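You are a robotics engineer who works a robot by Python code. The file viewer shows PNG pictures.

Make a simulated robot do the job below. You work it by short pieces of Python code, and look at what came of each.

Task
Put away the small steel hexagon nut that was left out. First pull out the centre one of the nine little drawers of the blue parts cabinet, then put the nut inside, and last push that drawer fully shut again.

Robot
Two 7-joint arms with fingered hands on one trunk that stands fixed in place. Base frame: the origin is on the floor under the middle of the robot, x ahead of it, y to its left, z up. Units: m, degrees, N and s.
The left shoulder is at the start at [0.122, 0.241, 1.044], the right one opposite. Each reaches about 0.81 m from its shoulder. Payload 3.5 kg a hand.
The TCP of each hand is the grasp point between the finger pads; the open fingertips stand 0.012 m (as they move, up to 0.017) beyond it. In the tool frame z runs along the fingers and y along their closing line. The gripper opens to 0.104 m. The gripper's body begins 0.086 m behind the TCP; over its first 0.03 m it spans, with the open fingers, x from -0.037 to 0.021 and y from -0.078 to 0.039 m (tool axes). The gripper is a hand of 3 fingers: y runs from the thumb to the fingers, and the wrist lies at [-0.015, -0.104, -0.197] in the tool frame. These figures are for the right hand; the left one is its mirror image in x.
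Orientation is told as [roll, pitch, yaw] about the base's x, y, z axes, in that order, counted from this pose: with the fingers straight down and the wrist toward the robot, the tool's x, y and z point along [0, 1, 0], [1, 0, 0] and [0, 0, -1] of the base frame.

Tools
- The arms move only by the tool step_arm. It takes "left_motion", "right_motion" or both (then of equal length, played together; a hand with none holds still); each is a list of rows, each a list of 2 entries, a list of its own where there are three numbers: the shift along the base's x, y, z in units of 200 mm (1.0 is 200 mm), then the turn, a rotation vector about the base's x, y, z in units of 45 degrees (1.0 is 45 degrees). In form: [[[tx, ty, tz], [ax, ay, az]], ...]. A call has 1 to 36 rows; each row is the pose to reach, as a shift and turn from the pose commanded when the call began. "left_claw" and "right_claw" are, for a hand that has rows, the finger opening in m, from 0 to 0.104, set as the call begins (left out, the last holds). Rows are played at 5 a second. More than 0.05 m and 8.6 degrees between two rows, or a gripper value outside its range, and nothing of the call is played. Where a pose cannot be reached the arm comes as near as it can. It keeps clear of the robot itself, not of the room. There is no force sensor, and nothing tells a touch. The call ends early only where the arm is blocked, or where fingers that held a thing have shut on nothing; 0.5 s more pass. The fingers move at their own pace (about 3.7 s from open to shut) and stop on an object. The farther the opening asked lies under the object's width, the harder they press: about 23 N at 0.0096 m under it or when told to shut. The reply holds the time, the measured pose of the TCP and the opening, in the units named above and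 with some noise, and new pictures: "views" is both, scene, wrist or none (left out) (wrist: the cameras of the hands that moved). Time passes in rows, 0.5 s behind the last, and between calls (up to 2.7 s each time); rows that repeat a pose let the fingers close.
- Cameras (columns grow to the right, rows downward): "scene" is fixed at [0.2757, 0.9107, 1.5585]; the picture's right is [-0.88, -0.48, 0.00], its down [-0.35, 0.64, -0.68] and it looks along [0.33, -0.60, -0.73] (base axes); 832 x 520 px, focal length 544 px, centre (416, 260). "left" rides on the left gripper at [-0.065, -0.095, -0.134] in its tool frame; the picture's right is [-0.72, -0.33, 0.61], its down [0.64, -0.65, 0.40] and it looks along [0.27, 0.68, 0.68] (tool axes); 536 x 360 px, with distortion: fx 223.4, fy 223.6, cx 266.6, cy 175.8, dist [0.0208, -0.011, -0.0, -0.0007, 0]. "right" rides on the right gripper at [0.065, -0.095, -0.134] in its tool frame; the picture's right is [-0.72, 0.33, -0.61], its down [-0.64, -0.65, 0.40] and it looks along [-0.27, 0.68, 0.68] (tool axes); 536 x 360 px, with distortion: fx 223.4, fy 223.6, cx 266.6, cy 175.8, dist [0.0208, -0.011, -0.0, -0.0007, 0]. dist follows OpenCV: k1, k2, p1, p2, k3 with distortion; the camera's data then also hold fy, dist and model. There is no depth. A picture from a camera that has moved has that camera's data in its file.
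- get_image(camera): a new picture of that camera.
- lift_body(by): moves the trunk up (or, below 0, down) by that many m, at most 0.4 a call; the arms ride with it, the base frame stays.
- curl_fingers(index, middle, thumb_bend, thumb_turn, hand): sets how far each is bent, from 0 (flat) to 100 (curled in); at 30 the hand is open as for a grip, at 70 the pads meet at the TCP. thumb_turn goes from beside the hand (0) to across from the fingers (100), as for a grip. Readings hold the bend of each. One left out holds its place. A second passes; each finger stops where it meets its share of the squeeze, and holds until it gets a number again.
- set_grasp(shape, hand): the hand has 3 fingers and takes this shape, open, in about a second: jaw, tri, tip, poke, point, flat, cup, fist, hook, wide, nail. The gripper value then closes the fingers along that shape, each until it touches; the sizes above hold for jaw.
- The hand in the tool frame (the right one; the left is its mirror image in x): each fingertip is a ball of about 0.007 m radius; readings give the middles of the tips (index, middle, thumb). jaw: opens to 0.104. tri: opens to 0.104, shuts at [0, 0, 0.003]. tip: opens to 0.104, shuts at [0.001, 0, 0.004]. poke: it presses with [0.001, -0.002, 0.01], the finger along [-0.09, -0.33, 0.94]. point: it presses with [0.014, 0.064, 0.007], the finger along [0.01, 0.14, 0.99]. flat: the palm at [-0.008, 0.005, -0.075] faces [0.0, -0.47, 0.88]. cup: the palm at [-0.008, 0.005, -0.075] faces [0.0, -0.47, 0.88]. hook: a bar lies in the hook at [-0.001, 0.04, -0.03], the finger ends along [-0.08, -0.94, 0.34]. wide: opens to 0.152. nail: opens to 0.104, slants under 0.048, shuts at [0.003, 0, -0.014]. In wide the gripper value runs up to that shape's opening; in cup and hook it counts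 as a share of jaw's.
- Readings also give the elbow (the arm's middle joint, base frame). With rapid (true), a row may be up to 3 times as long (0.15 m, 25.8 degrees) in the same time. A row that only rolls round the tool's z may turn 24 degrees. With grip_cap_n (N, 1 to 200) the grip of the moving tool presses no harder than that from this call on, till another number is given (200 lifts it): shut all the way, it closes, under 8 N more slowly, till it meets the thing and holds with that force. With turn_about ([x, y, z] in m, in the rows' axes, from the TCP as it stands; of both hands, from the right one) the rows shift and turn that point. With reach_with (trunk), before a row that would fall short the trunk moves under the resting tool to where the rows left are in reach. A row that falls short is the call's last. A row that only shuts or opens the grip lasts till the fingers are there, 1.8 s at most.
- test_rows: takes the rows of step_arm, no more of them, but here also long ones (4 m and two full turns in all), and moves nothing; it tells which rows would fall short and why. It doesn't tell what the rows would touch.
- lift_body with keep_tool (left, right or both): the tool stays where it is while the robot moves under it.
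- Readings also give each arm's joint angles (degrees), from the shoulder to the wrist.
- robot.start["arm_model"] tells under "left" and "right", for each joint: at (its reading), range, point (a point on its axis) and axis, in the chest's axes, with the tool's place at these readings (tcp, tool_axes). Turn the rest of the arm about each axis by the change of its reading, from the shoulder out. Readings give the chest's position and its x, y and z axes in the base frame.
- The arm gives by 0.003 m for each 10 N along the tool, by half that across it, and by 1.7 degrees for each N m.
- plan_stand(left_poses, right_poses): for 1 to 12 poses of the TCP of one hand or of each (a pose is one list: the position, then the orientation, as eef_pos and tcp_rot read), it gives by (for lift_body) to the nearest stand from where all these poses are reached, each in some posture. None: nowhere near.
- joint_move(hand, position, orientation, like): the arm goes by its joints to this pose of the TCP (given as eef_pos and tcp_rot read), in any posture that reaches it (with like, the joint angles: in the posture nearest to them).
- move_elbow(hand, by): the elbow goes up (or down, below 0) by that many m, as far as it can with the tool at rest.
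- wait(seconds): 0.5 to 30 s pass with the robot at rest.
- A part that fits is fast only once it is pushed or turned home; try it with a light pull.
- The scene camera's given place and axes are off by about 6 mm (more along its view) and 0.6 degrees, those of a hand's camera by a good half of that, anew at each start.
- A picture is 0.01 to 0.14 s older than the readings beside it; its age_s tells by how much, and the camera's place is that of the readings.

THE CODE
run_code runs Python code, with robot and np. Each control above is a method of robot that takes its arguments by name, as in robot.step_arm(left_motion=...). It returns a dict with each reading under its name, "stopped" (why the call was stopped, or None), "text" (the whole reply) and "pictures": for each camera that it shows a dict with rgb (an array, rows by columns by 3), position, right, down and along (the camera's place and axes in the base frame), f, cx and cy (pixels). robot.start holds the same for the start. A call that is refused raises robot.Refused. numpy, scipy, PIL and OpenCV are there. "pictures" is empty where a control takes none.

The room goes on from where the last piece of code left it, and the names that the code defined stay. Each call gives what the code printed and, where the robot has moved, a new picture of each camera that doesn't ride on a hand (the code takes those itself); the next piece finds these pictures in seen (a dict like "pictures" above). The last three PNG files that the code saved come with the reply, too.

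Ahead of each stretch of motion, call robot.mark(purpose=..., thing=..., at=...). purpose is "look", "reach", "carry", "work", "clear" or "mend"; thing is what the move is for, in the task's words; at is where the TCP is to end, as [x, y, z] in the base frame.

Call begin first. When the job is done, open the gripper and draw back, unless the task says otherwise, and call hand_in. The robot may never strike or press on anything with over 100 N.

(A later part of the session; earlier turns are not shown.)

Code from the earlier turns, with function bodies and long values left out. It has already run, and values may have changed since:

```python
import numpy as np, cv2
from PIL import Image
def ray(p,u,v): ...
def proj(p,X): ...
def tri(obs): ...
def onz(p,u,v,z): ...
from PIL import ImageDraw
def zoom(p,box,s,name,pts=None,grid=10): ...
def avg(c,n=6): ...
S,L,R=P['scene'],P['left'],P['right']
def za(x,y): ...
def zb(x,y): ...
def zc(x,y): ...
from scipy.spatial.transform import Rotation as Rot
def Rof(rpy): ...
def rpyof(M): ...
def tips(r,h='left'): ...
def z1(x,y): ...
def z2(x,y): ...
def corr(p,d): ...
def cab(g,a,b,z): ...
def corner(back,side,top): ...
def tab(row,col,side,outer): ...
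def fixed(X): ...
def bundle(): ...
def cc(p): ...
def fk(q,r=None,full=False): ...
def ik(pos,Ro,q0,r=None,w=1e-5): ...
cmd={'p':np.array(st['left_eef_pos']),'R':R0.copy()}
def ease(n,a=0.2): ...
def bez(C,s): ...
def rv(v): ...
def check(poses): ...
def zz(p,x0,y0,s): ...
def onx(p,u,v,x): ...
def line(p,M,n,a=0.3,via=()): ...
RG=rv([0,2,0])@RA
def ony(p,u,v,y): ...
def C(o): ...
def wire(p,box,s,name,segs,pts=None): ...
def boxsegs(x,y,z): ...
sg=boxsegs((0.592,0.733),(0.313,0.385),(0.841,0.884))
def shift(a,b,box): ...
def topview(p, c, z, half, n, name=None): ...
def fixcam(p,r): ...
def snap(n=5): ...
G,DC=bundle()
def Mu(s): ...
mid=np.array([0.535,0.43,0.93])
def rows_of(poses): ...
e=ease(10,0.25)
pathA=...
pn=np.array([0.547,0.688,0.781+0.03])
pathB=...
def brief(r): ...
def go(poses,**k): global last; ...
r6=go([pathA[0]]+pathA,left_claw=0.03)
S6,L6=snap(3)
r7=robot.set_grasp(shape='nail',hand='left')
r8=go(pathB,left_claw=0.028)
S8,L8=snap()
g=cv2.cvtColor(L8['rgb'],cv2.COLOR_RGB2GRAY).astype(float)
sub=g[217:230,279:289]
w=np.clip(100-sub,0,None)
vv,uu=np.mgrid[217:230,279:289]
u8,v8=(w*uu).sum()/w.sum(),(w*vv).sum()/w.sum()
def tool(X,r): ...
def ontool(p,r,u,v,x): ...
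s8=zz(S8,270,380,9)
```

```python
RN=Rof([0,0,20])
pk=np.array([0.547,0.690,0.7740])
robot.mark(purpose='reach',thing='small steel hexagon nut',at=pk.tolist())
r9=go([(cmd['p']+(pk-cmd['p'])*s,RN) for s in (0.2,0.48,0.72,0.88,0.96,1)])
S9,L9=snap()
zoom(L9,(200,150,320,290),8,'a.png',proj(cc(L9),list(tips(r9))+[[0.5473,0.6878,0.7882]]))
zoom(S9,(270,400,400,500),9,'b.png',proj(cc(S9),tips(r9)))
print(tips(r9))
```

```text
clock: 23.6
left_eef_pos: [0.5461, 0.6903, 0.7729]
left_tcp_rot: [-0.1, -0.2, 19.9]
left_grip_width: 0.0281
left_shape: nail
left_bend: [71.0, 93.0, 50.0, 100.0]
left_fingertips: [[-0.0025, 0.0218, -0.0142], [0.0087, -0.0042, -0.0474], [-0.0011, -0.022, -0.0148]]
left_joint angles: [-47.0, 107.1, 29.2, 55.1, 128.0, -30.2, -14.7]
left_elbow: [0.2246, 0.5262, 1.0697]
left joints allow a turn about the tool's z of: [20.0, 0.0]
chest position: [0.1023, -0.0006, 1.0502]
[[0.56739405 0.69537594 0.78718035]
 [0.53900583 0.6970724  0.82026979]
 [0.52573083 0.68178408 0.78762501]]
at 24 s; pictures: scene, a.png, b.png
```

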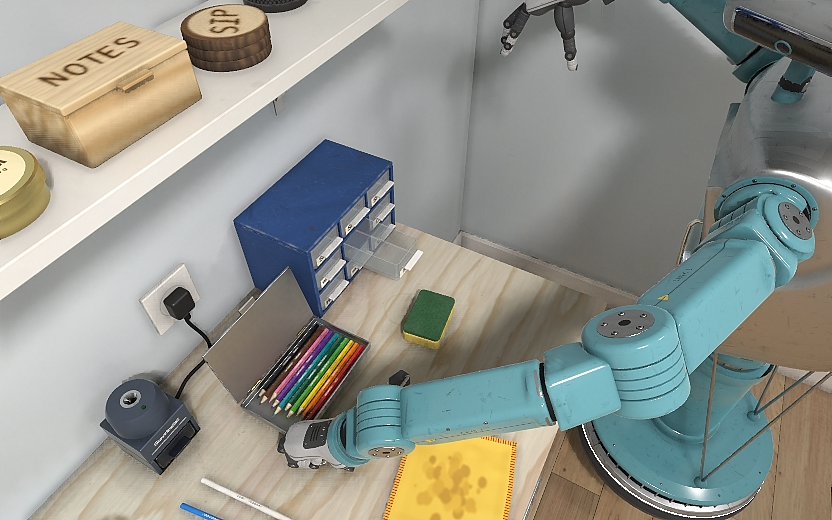

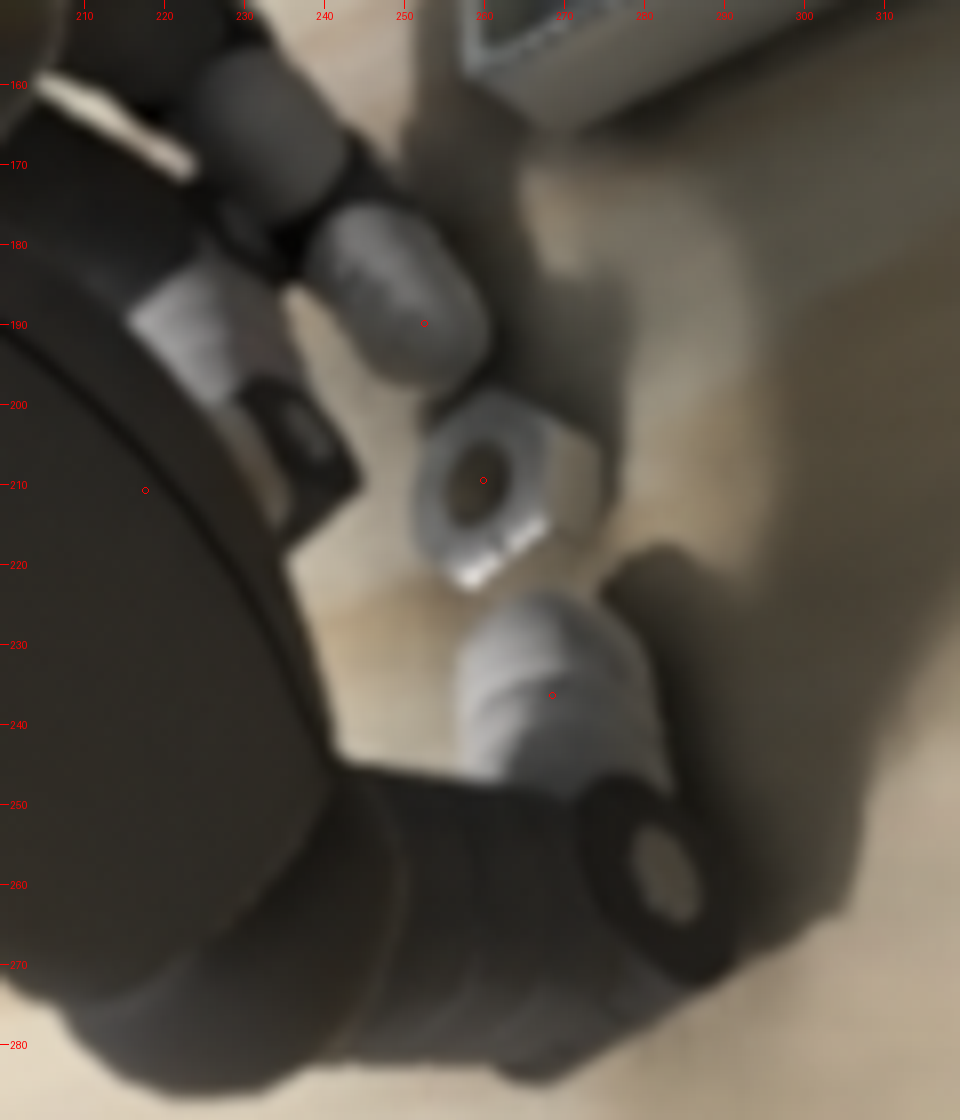

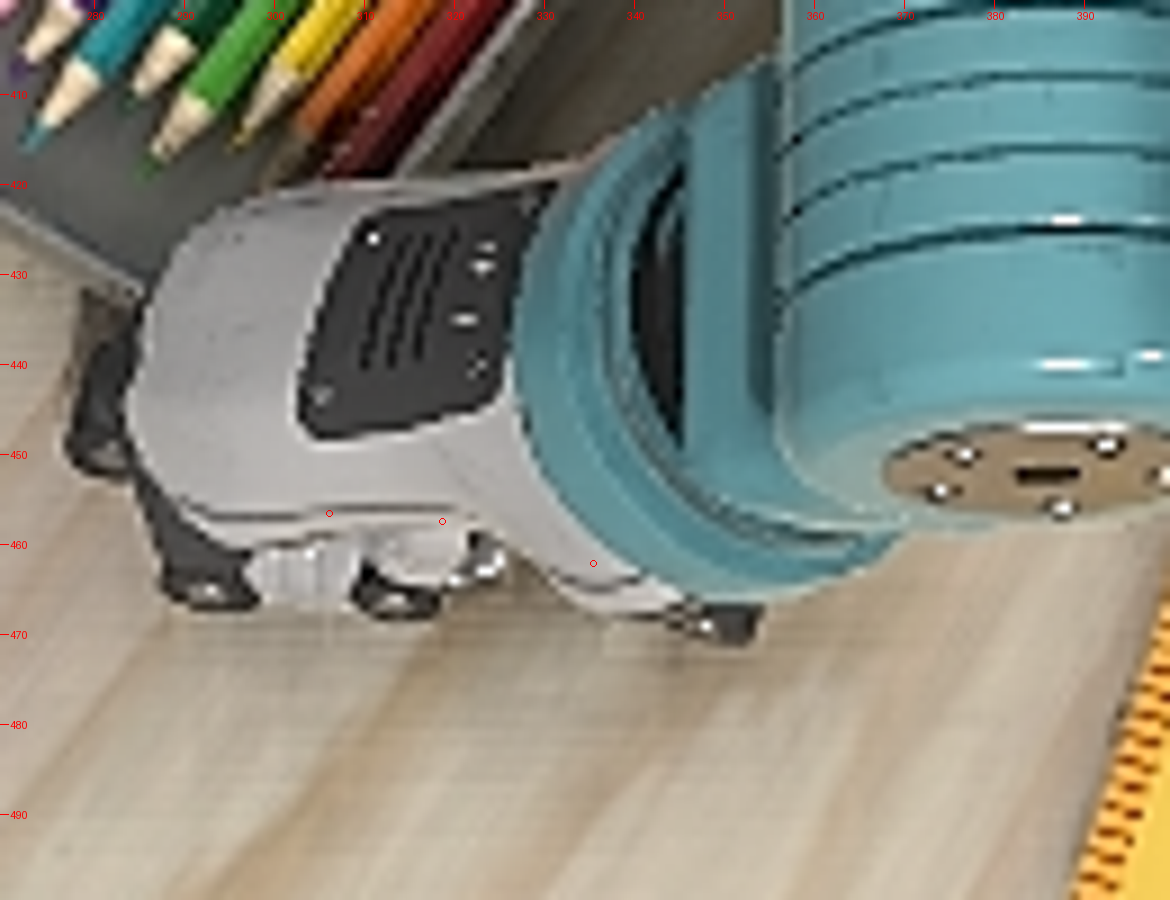

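```python
pk=np.array([0.5474,0.690,0.7728])
robot.mark(purpose='reach',thing='small steel hexagon nut',at=pk.tolist())
r10=go([(pk,RN)]*5,left_claw=0.0,grip_cap_n=5)
S10,L10=snap()
zoom(L10,(200,150,320,290),8,'a.png',proj(cc(L10),list(tips(r10))+[[0.5473,0.6878,0.7882]]))
print(tips(r10))
```

```text
clock: 25.0
left_eef_pos: [0.5482, 0.6898, 0.7731]
left_tcp_rot: [-0.1, -0.3, 19.9]
left_grip_width: 0.0125
left_shape: nail
left_bend: [74.0, 95.0, 50.0, 100.0]
left_fingertips: [[-0.003, 0.0118, -0.014], [0.0093, -0.0044, -0.0513], [-0.0034, -0.0146, -0.0148]]
left_joint angles: [-47.3, 107.1, 29.4, 55.0, 128.3, -30.0, -14.9]
left_elbow: [0.2246, 0.5262, 1.0697]
left joints allow a turn about the tool's z of: [20.0, 0.0]
chest position: [0.1021, -0.0008, 1.0502]
[[0.56023912 0.69099358 0.78716681]
 [0.5406143  0.69703981 0.82435995]
 [0.53554758 0.68163145 0.78782926]]
at 25 s; pictures: scene, a.png
```

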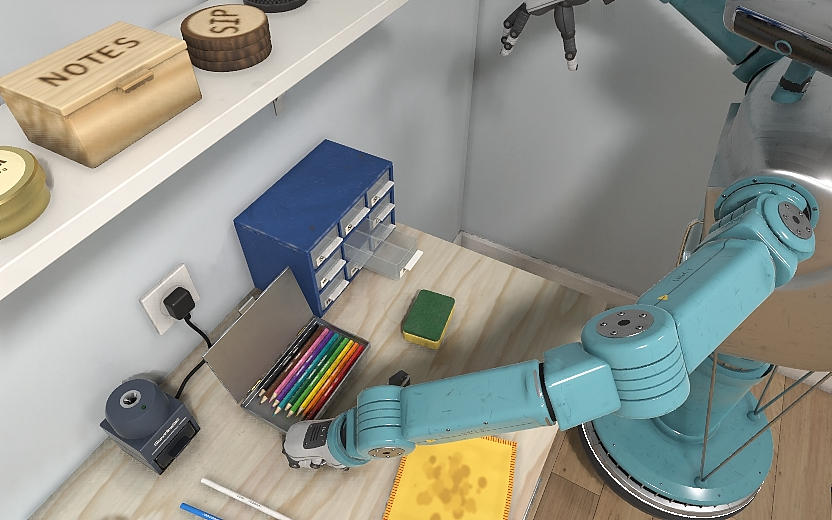

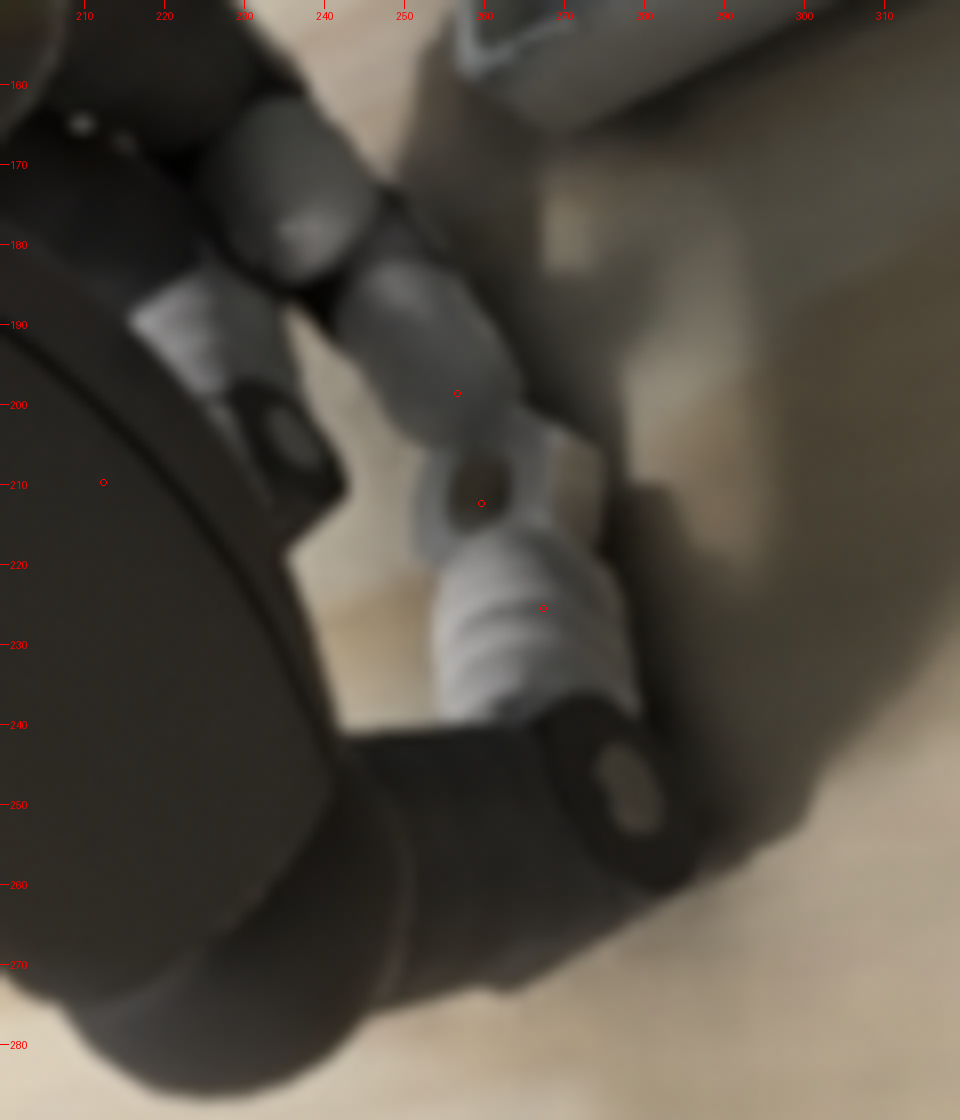

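```python
robot.mark(purpose='carry',thing='small steel hexagon nut',at=[0.64,0.35,0.86])
r11=go([(pk+[0,0,dz],RN) for dz in (0.005,0.013,0.021,0.029)])
S11,L11=snap()
zoom(L11,(150,110,330,300),6,'a.png',proj(cc(L11),list(tips(r11))))
zoom(S11,(270,390,400,500),9,'b.png',proj(cc(S11),tips(r11)))
```

```text
clock: 26.3
left_eef_pos: [0.5471, 0.6898, 0.8021]
left_tcp_rot: [-0.1, -0.2, 19.9]
left_grip_width: 0.0117
left_shape: nail
left_bend: [74.0, 99.0, 50.0, 100.0]
left_fingertips: [[-0.003, 0.0117, -0.0133], [0.0086, -0.0045, -0.0569], [-0.0034, -0.0146, -0.0148]]
left_joint angles: [-39.1, 106.2, 26.5, 56.9, 122.6, -34.0, -11.3]
left_elbow: [0.2164, 0.5288, 1.0735]
left joints allow a turn about the tool's z of: [20.0, -90.0]
chest position: [0.1022, -0.0006, 1.0502]
at 26 s; pictures: scene, a.png, b.png
```

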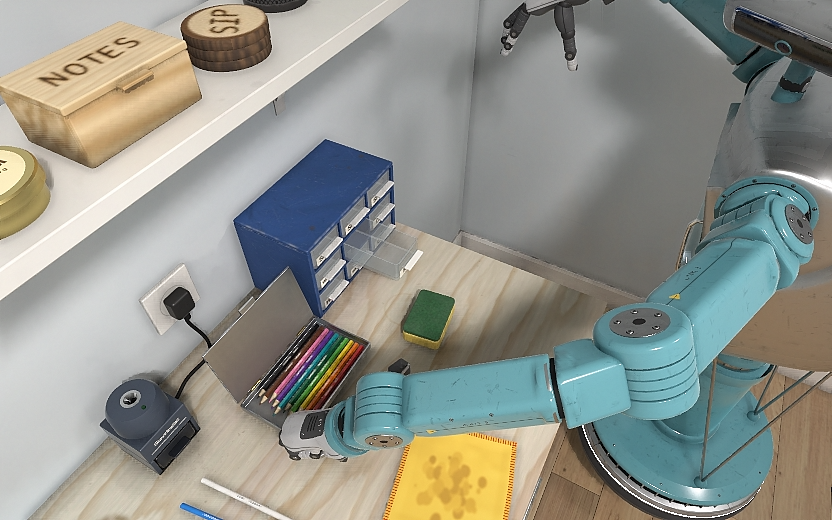

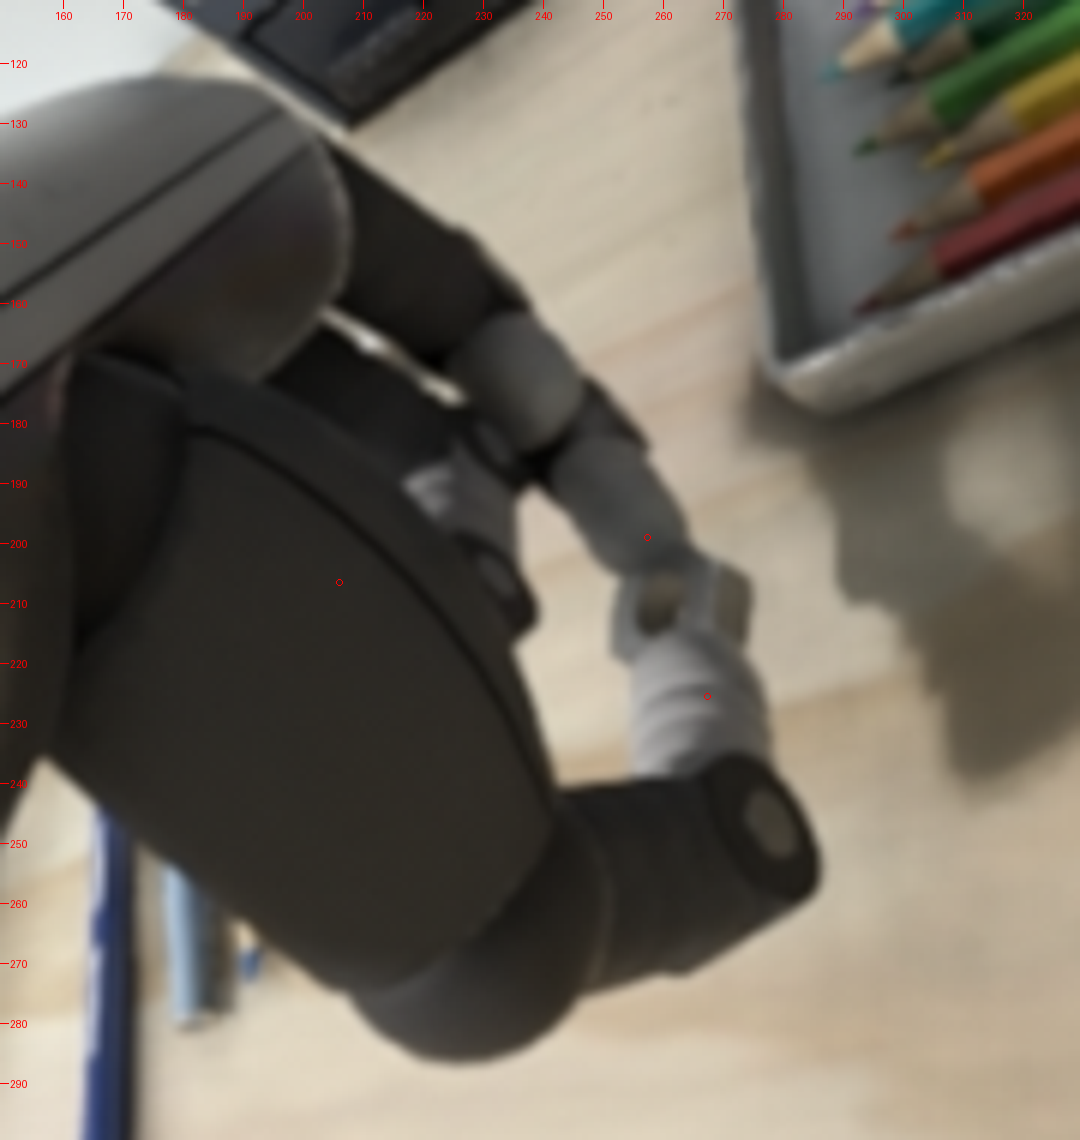

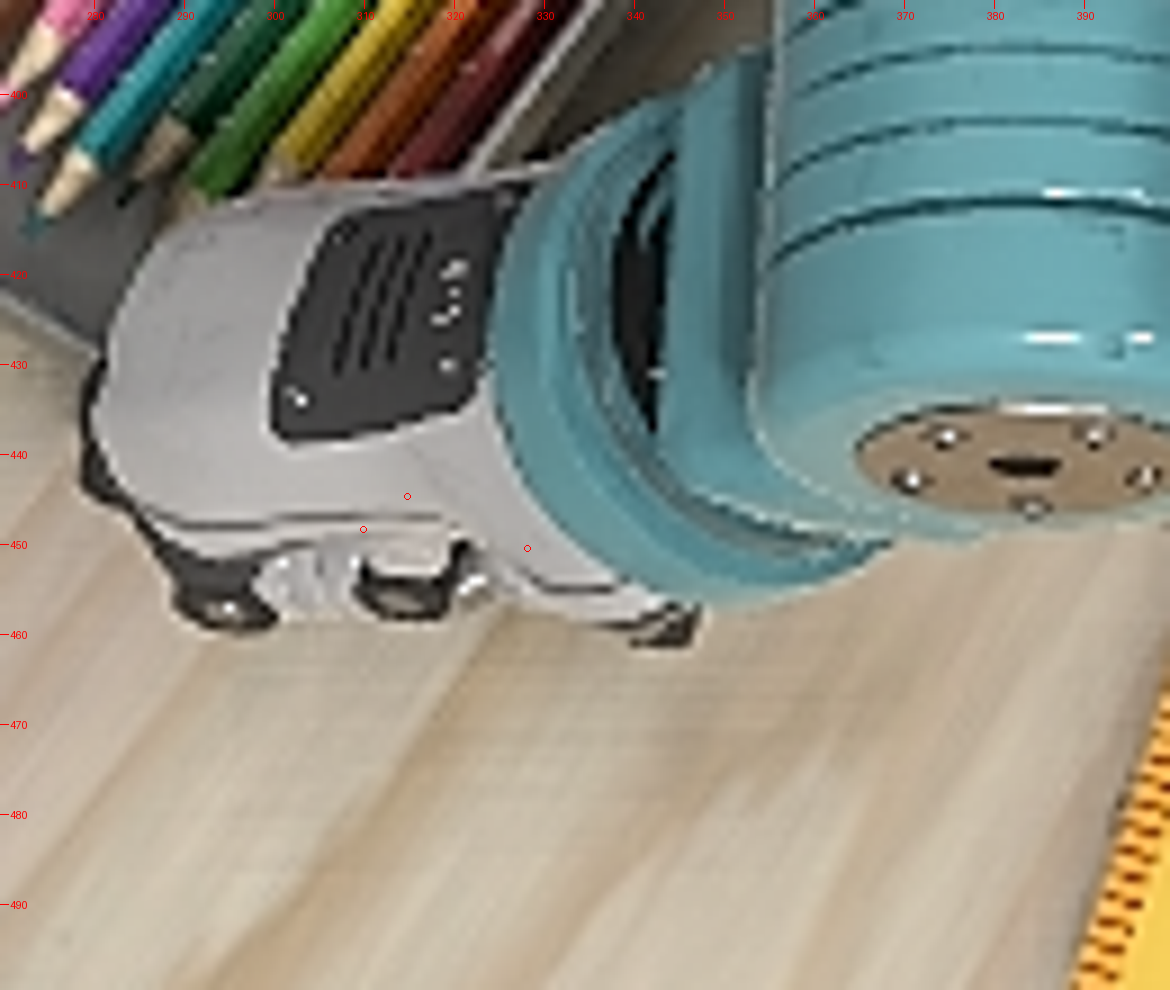

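```python
l11=zz(L11,150,110,6);s11=zz(S11,270,390,9)
print('thumb IP',ontool(L11,r11,*l11(772,821)[1:],-0.011),'MCP',ontool(L11,r11,*l11(462,950)[1:],0.0),'PIP',ontool(S11,r11,*s11(115,478)[1:],0.003),'midPIP',ontool(S11,r11,*s11(225,608)[1:],0.021))
s6=zz(S6,330,200,9)
print('open tab',onz(*C(s6(840,468)),G['ztab']),onz(*C(s6(792,448)),G['ztab']),onz(*C(s6(672,609)),G['ztab']),tab(0,0,-1,1)(G))
print('rim',ony(*C(s6(600,590)),0.384),ony(*C(s6(775,350)),0.317))
def hand(op=0):
    ch=[[(-0.0034,-0.0146-op,-0.0148,.008),(-0.002,-0.037-op,-0.024,.0095),(0,-0.034-op*.7,-0.056,.012),(0,-0.035,-0.09,.018)],
        [(-0.003,0.0117+op,-0.0133,.0075),(-0.004,0.028+op,-0.02,.008),(-0.005,0.043+op*.8,-0.036,.009),(-0.008,0.027,-0.075,.013)],
        [(0.011,0,-0.04,.008),(0.013,0.024+op,-0.035,.009),(0.014,0.028,-0.075,.013)],
        [(-0.010,0.026,-0.082,.014),(0.014,0.026,-0.082,.014)]]
    return np.concatenate([np.linspace(a,b,7) for c in ch for a,b in zip(c,c[1:])])
yc=0.350
BX={'front':((0.591,0.596),(yc-.036,yc+.036),(0.843,0.887)),'left':((0.591,0.70),(yc+.033,yc+.036),(0.843,0.887)),'right':((0.591,0.70),(yc-.036,yc-.033),(0.843,0.887)),
 'floor':((0.591,0.73),(yc-.036,yc+.036),(0.842,0.845)),'upper':((0.692,0.85),(0.22,0.48),(0.891,0.950)),'tabU':((0.681,0.693),(yc-.024,yc+.024),(0.921,0.925)),'tabUL':((0.681,0.693),(yc+.058,yc+.106),(0.921,0.925)),'tabUR':((0.681,0.693),(yc-.106,yc-.058),(0.921,0.925))}
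H0,H1=hand(0),hand(0.005)
def clear(p,M,Hs=(H0,H1),det=False):
    H=np.concatenate(Hs);X=p+H[:,:3]@M.T;o={}
    for k,b in BX.items():
        b=np.array(b);q=np.abs(X-b.mean(1))-(b[:,1]-b[:,0])/2
        o[k]=float((np.linalg.norm(np.maximum(q,0),axis=1)+np.minimum(q.max(1),0)-H[:,3]).min())
    return {k:round(v,4) for k,v in o.items()} if det else min(o.values())
NUT=np.array([-0.003,-0.001,-0.011])
from scipy.optimize import differential_evolution
for zn in (0.852,0.858,0.864,0.870,0.876):
  for yr in ((0,60),(-60,0)):
    def f(v):
        M=Rof(v[2:]);return -clear(np.array([v[0],v[1],zn])-M@NUT,M)
    s=differential_evolution(f,[(0.61,0.67),(0.33,0.37),(-25,25),(-25,25),yr],seed=0,maxiter=60,popsize=12,polish=False)
    print(zn,round(-s.fun,4),s.x.round(4))
```

```text
thumb IP [-0.011  -0.0382 -0.0262] MCP [ 0.     -0.0496 -0.06  ] PIP [ 0.003   0.0463 -0.033 ] midPIP [ 0.021   0.0228 -0.036 ]
open tab [0.57626351 0.32685126 0.87141826] [0.58690313 0.32663844 0.87141826] [0.58653363 0.37425504 0.87141826] [0.68097739 0.32670224 0.87141826]
rim [0.5962207  0.384      0.88094629] [0.59599825 0.317      0.88533305]
0.852 0.0003 [ 0.6447  0.3459  0.2495 -4.7845 28.2078]
0.852 0.0006 [  0.6498   0.3579  20.0584  -5.6561 -25.6087]
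0.858 -0.0001 [ 0.643   0.3464  0.5038 -4.2069 29.6129]
0.858 0.001 [  0.6497   0.3474   4.2885 -15.9593 -29.7843]
0.864 0.0011 [  0.6474   0.3573   4.0532 -18.7058  35.4208]
0.864 0.0021 [  0.6536   0.348   12.362  -19.6761 -32.8039]
0.87 0.0019 [  0.6501   0.3539 -10.7856 -18.8826  40.5803]
0.87 0.0032 [  0.6566   0.3481  20.9905 -22.2723 -36.1589]
0.876 0.0017 [ 0.626   0.338  -4.464  19.1792 32.5639]
0.876 0.0038 [  0.6526   0.3433  15.52   -24.5107 -39.0234]
at 26 s; pictures: none, as the robot has not moved
```

```python
def hand(op=0):
    ch=[[(-0.0034,-0.0146-op,-0.0148,.008),(-0.002,-0.037-op,-0.025,.0095),(0,-0.044-op*.7,-0.058,.012),(0,-0.04,-0.09,.018)],
        [(-0.003,0.0117+op,-0.0133,.0075),(-0.004,0.028+op,-0.02,.008),(-0.005,0.043+op*.8,-0.036,.009),(-0.008,0.027,-0.075,.012)],
        [(0.011,0,-0.04,.008),(0.013,0.024+op,-0.035,.009),(0.014,0.028,-0.075,.012)],
        [(-0.010,0.026,-0.082,.014),(0.014,0.026,-0.082,.014)]]
    return np.concatenate([np.linspace(a,b,7) for c in ch for a,b in zip(c,c[1:])])
H0,H1=hand(0),hand(0.004)
for zn in (0.866,0.872,0.877,0.882):
  for yr,tl_ in (((0,70),20),((-70,0),20),((0,70),0.1)):
    def f(v):
        M=Rof(v[2:5]);p=np.array([v[0],v[1],zn])-M@NUT
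        d=np.array([v[5],v[6],0.04])
        Hs=[H1]+[H+np.r_[M.T@d*s,0] for s in (0,.15,.3,.5,.75,1) for H in (H0,)]+[H1+np.r_[M.T@d*s,0] for s in (.15,.3,.5,.75,1)]
        return -clear(p,M,Hs)
    s=differential_evolution(f,[(0.61,0.67),(0.33,0.37),(-tl_,tl_),(-tl_,tl_),yr,(-0.04,0),(-0.02,0.02)],seed=0,maxiter=80,popsize=10,polish=False)
    print(zn,round(-s.fun,4),s.x.round(4).tolist())
```

```text
0.866 -0.0003 [0.646, 0.3556, 1.8137, -11.4632, 37.0849, -0.0161, 0.0095]
0.866 0.0006 [0.65, 0.3525, 15.4946, -8.2829, -31.9377, -0.0114, -0.0109]
0.866 -0.0011 [0.6407, 0.3466, -0.0697, 0.0597, 32.2989, -0.0118, 0.0025]
0.872 0.0012 [0.6501, 0.353, -12.3691, -13.0569, 40.0786, -0.0244, -0.0044]
0.872 0.0002 [0.6286, 0.3646, 19.4372, 19.4095, -29.8212, -0.0192, 0.015]
0.872 0.0004 [0.6389, 0.3502, 0.0962, -0.0999, 37.0109, -0.0107, 0.0002]
0.877 0.0029 [0.6493, 0.352, -18.5599, -10.4642, 39.7323, -0.0063, 0.0158]
0.877 0.0026 [0.6313, 0.3627, 19.7296, 14.4005, -29.1768, -0.0068, 0.012]
0.877 0.0014 [0.6378, 0.3516, -0.0855, -0.0841, 39.0963, -0.0148, 0.0053]
0.882 0.0052 [0.6267, 0.3422, -0.2397, 12.7943, 37.1876, -0.0166, 0.0087]
0.882 0.0051 [0.6276, 0.3639, 19.4068, 16.3063, -27.8864, -0.0176, 0.0044]
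0.882 0.0031 [0.6355, 0.3514, -0.0506, 0.058, 41.2672, -0.018, 0.0134]
at 26 s; pictures: none, as the robot has not moved
```

```python
print('shelf edge',onz(cc(S),200,137,1.27),onz(cc(S),380,2,1.27))
RD=Rof([0,10,37])
nh=np.array([0.617,0.350,0.912]);ph=nh-RD@NUT
pathC=line(ph,RD,20,a=0.3,via=[cmd['p']+[0,-0.01,0.12],[0.59,0.44,0.95]])
check(pathC)
cl=[round(clear(p,M,(H0,)),3) for p,M in pathC];print(cl)
q=np.array(r11['left_joint angles'])
for p,M in pathC[3::4]:
    q,e=ik(p,M,q);print(p.round(3),q.round(0),round(e,4),fk(q,full=True)[2][[3,5]].round(3).tolist())
t=robot.test_rows(left_motion=rows_of(pathC));print(t['text'])
assert 'every row is in reach' in t['text'] and min(cl)>0.005
robot.mark(purpose='carry',thing='small steel hexagon nut',at=[0.627,0.346,0.868])
r12=go(pathC)
S12,L12=snap()
sg=boxsegs((0.595,0.73),(yc-.033,yc+.033),(0.845,0.886))
def overlay(p,r,box,s,name,H,segs):
    wire(p,box,s,name,segs);im=Image.open(name);d=ImageDraw.Draw(im);q=cc(p)
    X=np.array(r['left_eef_pos'])+H[:,:3]@Rof(r['left_tcp_rot']).T
    for (u,v),x,rad in zip(proj(q,X),X,H[:,3]):
        k=rad*p['f']/((x-q['position'])@q['along'])*s;a,b=(u-box[0]+.5)*s,(v-box[1]+.5)*s
        d.ellipse([a-k,b-k,a+k,b+k],outline='yellow')
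    im.save(name)
HJ=np.concatenate([H0[0::7],H0[6::7]])
overlay(S12,r12,(330,150,460,300),8,'a.png',HJ,sg)
overlay(L12,r12,(130,70,400,330),4,'b.png',HJ,sg)
```

```text
shelf edge [0.64258798 0.63621501 1.27      ] [0.65440175 0.30707649 1.27      ]
n 20 max step 0.0325 1.41
[0.226, 0.225, 0.223, 0.218, 0.21, 0.195, 0.176, 0.154, 0.132, 0.108, 0.083, 0.062, 0.05, 0.041, 0.033, 0.027, 0.026, 0.02, 0.017, 0.016]
[0.549 0.681 0.834] [-29. 107.  22.  60. 116. -39.  -3.] 0.0 [[0.21, 0.526, 1.094], [0.449, 0.658, 1.033]]
[0.561 0.609 0.896] [-10. 114.  10.  76. 103. -46.  23.] 0.0 [[0.204, 0.514, 1.145], [0.471, 0.583, 1.099]]
[0.584 0.487 0.923] [-11. 129.  11.  90. 102. -49.  51.] 0.0 [[0.236, 0.471, 1.204], [0.506, 0.459, 1.131]]
[0.607 0.381 0.913] [-19. 144.  17.  93. 105. -50.  70.] 0.0 [[0.288, 0.412, 1.231], [0.539, 0.352, 1.124]]
[0.614 0.352 0.901] [-23. 147.  21.  93. 105. -51.  75.] 0.0 [[0.306, 0.397, 1.227], [0.551, 0.323, 1.113]]
every row is in reach
left fingertips at the last pose, as now bent (base frame): [[0.627, 0.358, 0.911], [0.614, 0.363, 0.957], [0.607, 0.342, 0.918]]
clock: 30.6
left_eef_pos: [0.6152, 0.3513, 0.8997]
left_tcp_rot: [-0.3, 9.8, 37.0]
left_grip_width: 0.0112
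left_shape: nail
left_bend: [74.0, 99.0, 50.0, 100.0]
left_fingertips: [[-0.003, 0.0117, -0.0133], [0.009, -0.0033, -0.0572], [-0.0034, -0.0146, -0.0148]]
left_joint angles: [-29.4, 137.0, 36.3, 92.9, 93.3, -62.4, 78.2]
left_elbow: [0.3045, 0.4365, 1.1869]
left joints allow a turn about the tool's z of: [120.0, -60.0]
chest position: [0.1029, 0.0003, 1.0507]
at 31 s; pictures: scene, a.png, b.png
```

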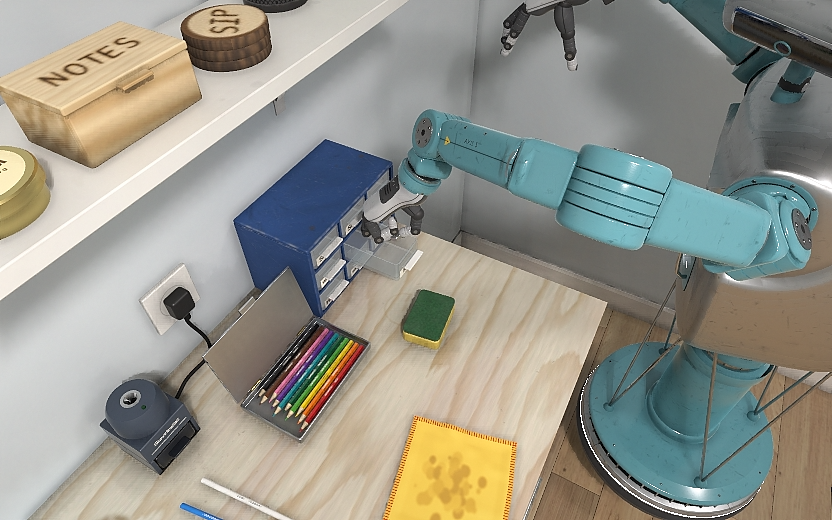

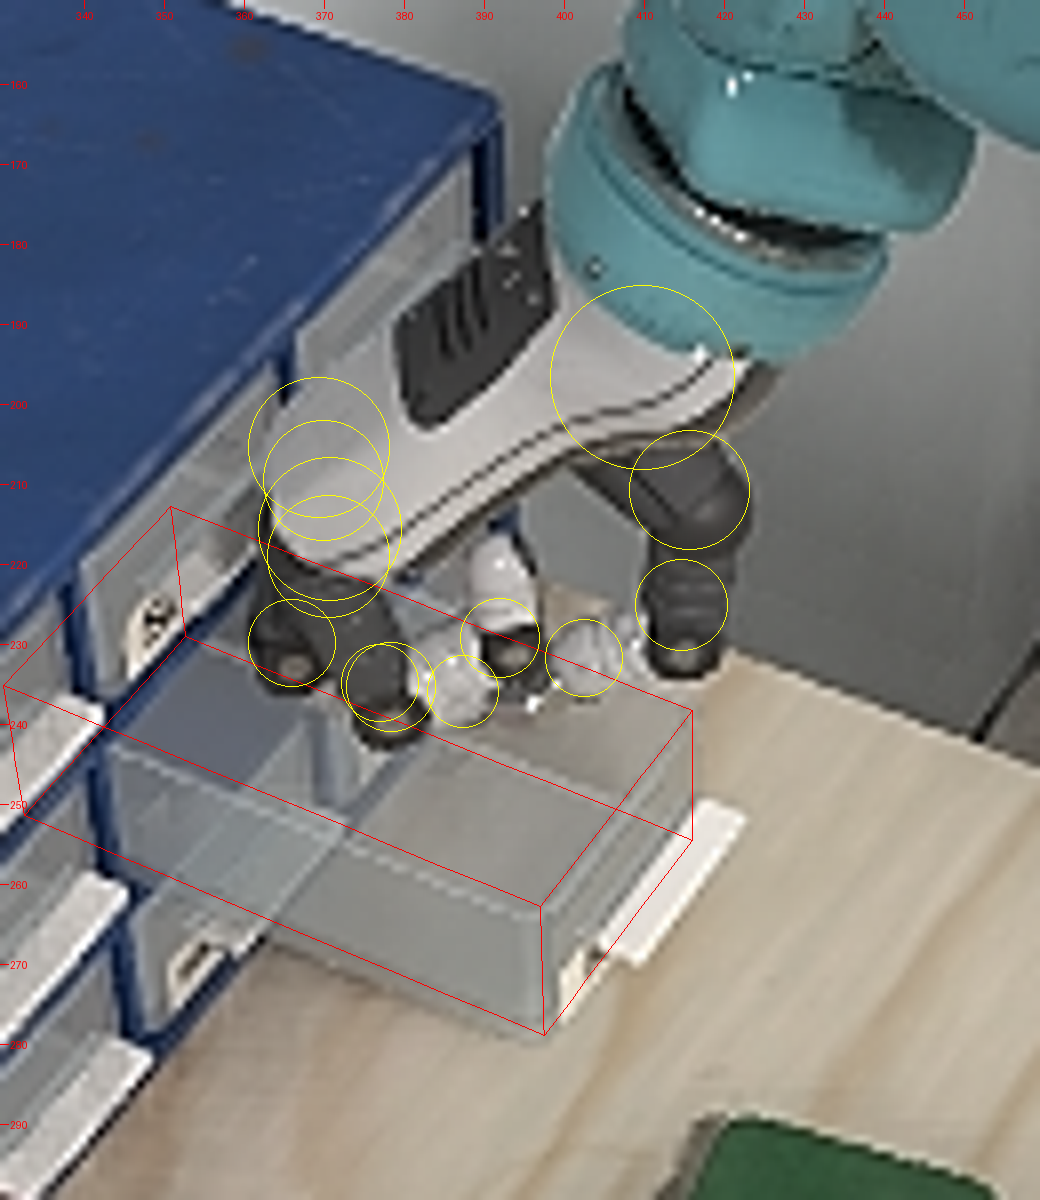

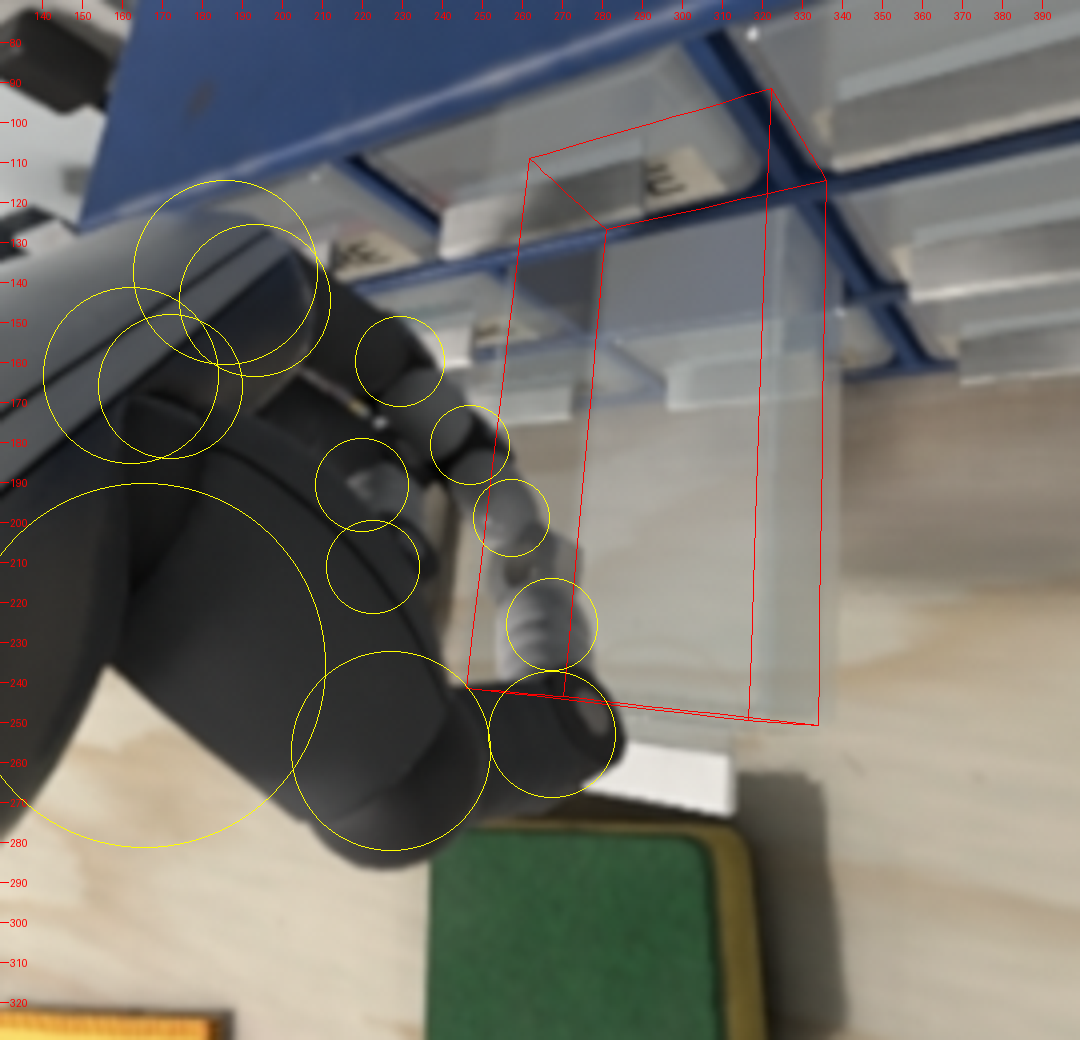

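```python
best={}
for zn in (0.874,0.877,0.880):
    def f(v):
        M=Rof(v[2:]);return -clear(np.array([v[0],v[1],zn])-M@NUT,M)
    s=differential_evolution(f,[(0.61,0.636),(0.33,0.37),(-12,8),(0,20),(28,45)],seed=0,maxiter=120,popsize=15,polish=False)
    M=Rof(s.x[2:]);p=np.array([s.x[0],s.x[1],zn])-M@NUT;best[zn]=(p,M)
    print(zn,round(-s.fun,4),s.x.round(4).tolist(),clear(p,M,det=True),[round(clear(a,b),4) for a,b in line(p,M,6)])
pd_,Md=best[0.877]
pathD=line(pd_+[-0.0005,-0.0005,0.001],Md,6)
if min(clear(a,b) for a,b in pathD)>0.002:
    robot.mark(purpose='carry',thing='small steel hexagon nut',at=pd_.round(4).tolist())
    r13=go(pathD)
    S13,L13=snap()
    zoom(S13,(330,170,450,300),8,'a.png')
    zoom(L13,(130,70,400,330),4,'b.png')
    print(clear(np.array(r13['left_eef_pos']),Rof(r13['left_tcp_rot']),det=True))
```

```text
0.874 0.0008 [0.6295, 0.3359, -11.9342, 18.6503, 28.3453] {'front': 0.0008, 'left': 0.0008, 'right': 0.0008, 'floor': 0.018, 'upper': 0.0088, 'tabU': 0.0008, 'tabUL': 0.0199, 'tabUR': 0.0612} [0.012, 0.0092, 0.0063, 0.0036, 0.0013, 0.0008]
0.877 0.0022 [0.6267, 0.3374, -7.1916, 18.5808, 31.0702] {'front': 0.0022, 'left': 0.0022, 'right': 0.0022, 'floor': 0.021, 'upper': 0.0109, 'tabU': 0.0022, 'tabUL': 0.0231, 'tabUR': 0.0602} [0.0123, 0.0098, 0.0075, 0.0051, 0.0021, 0.0022]
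0.88 0.0036 [0.625, 0.336, -10.335, 19.8942, 28.8257] {'front': 0.0036, 'left': 0.0036, 'right': 0.0036, 'floor': 0.0236, 'upper': 0.0124, 'tabU': 0.0036, 'tabUL': 0.0233, 'tabUR': 0.0617} [0.0123, 0.01, 0.0081, 0.0059, 0.0036, 0.0036]
clock: 32.3
left_eef_pos: [0.6231, 0.3368, 0.8665]
left_tcp_rot: [-7.1, 18.4, 31.4]
left_grip_width: 0.0112
left_shape: nail
left_bend: [74.0, 99.0, 50.0, 100.0]
left_fingertips: [[-0.003, 0.0117, -0.0133], [0.009, -0.0033, -0.0572], [-0.0034, -0.0146, -0.0148]]
left_joint angles: [-37.5, 134.5, 40.7, 86.2, 102.3, -57.3, 66.7]
left_elbow: [0.3179, 0.4415, 1.1567]
left joints allow a turn about the tool's z of: [100.0, -50.0]
chest position: [0.1029, 0.0005, 1.0507]
{'front': 0.0021, 'left': 0.0028, 'right': 0.0017, 'floor': 0.0216, 'upper': 0.0117, 'tabU': 0.003, 'tabUL': 0.0243, 'tabUR': 0.0598}
at 32 s; pictures: scene, a.png, b.png
```

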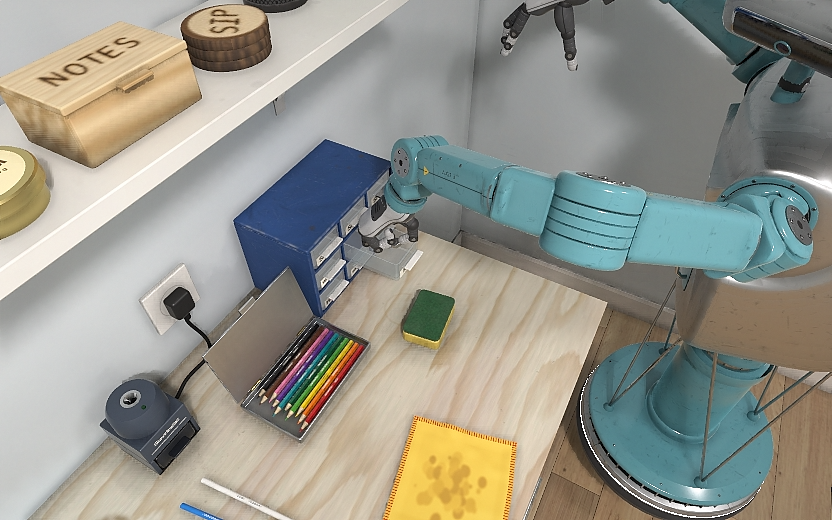

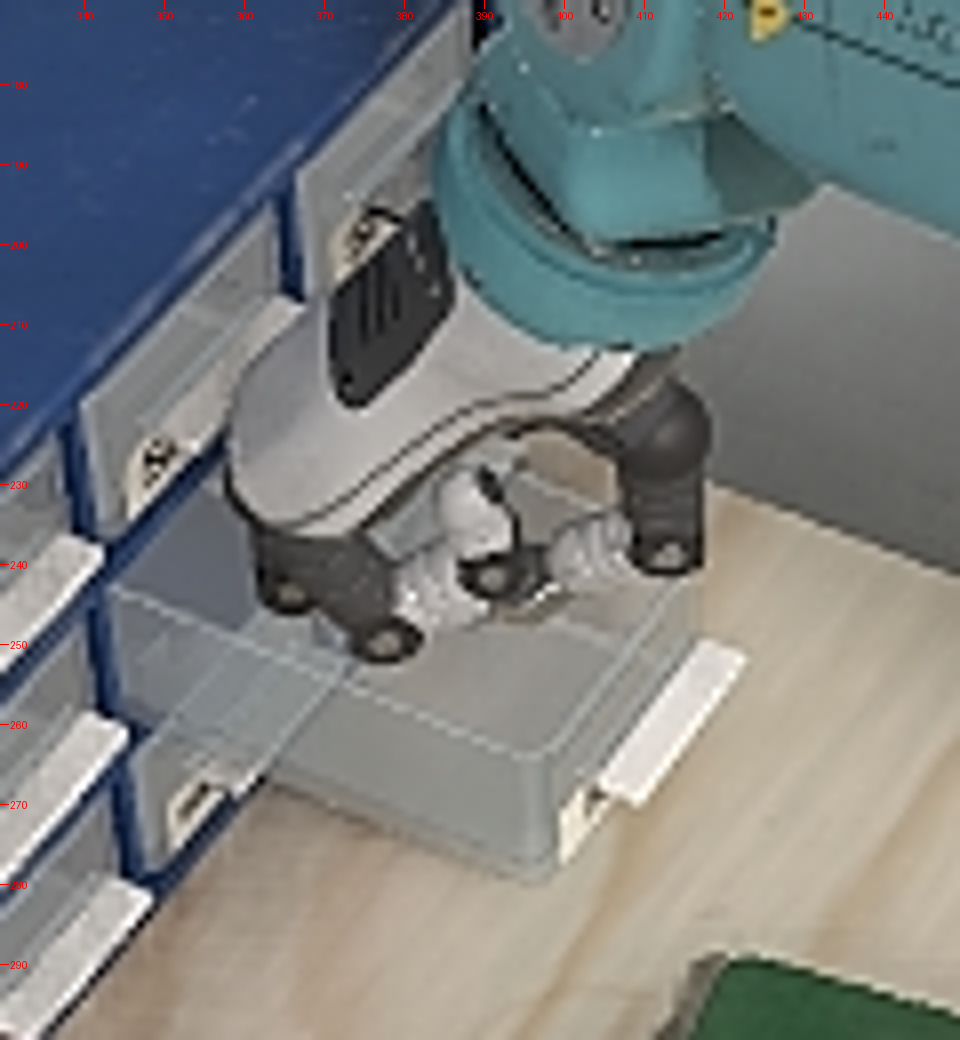

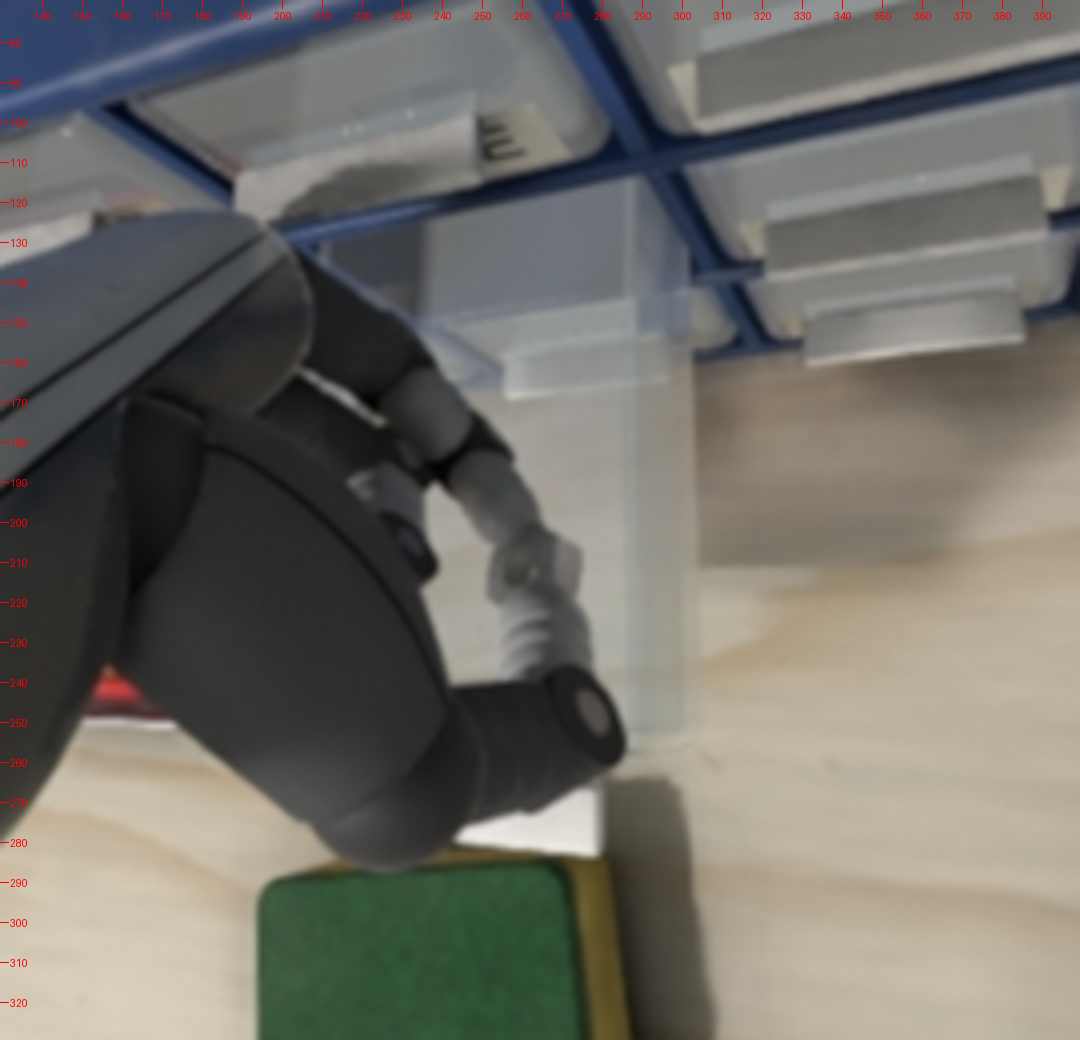

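```python
robot.mark(purpose='clear',thing='small steel hexagon nut',at=cmd['p'].round(4).tolist())
r14=go([(cmd['p'].copy(),cmd['R'])]*2,left_claw=0.021)
S14,L14=snap()
zoom(S14,(330,170,450,300),8,'a.png')
zoom(L14,(130,70,400,330),4,'b.png')
```

```text
clock: 33.5
left_eef_pos: [0.6232, 0.3367, 0.8668]
left_tcp_rot: [-7.1, 18.3, 31.4]
left_grip_width: 0.0217
left_shape: nail
left_bend: [72.0, 94.0, 50.0, 100.0]
left_fingertips: [[-0.002, 0.0177, -0.014], [0.0088, -0.0042, -0.0488], [-0.0028, -0.019, -0.0147]]
left_joint angles: [-37.5, 134.5, 40.7, 86.2, 102.3, -57.3, 66.8]
left_elbow: [0.3174, 0.4406, 1.1557]
left joints allow a turn about the tool's z of: [100.0, -50.0]
chest position: [0.1029, 0.0004, 1.0507]
at 34 s; pictures: scene, a.png, b.png
```

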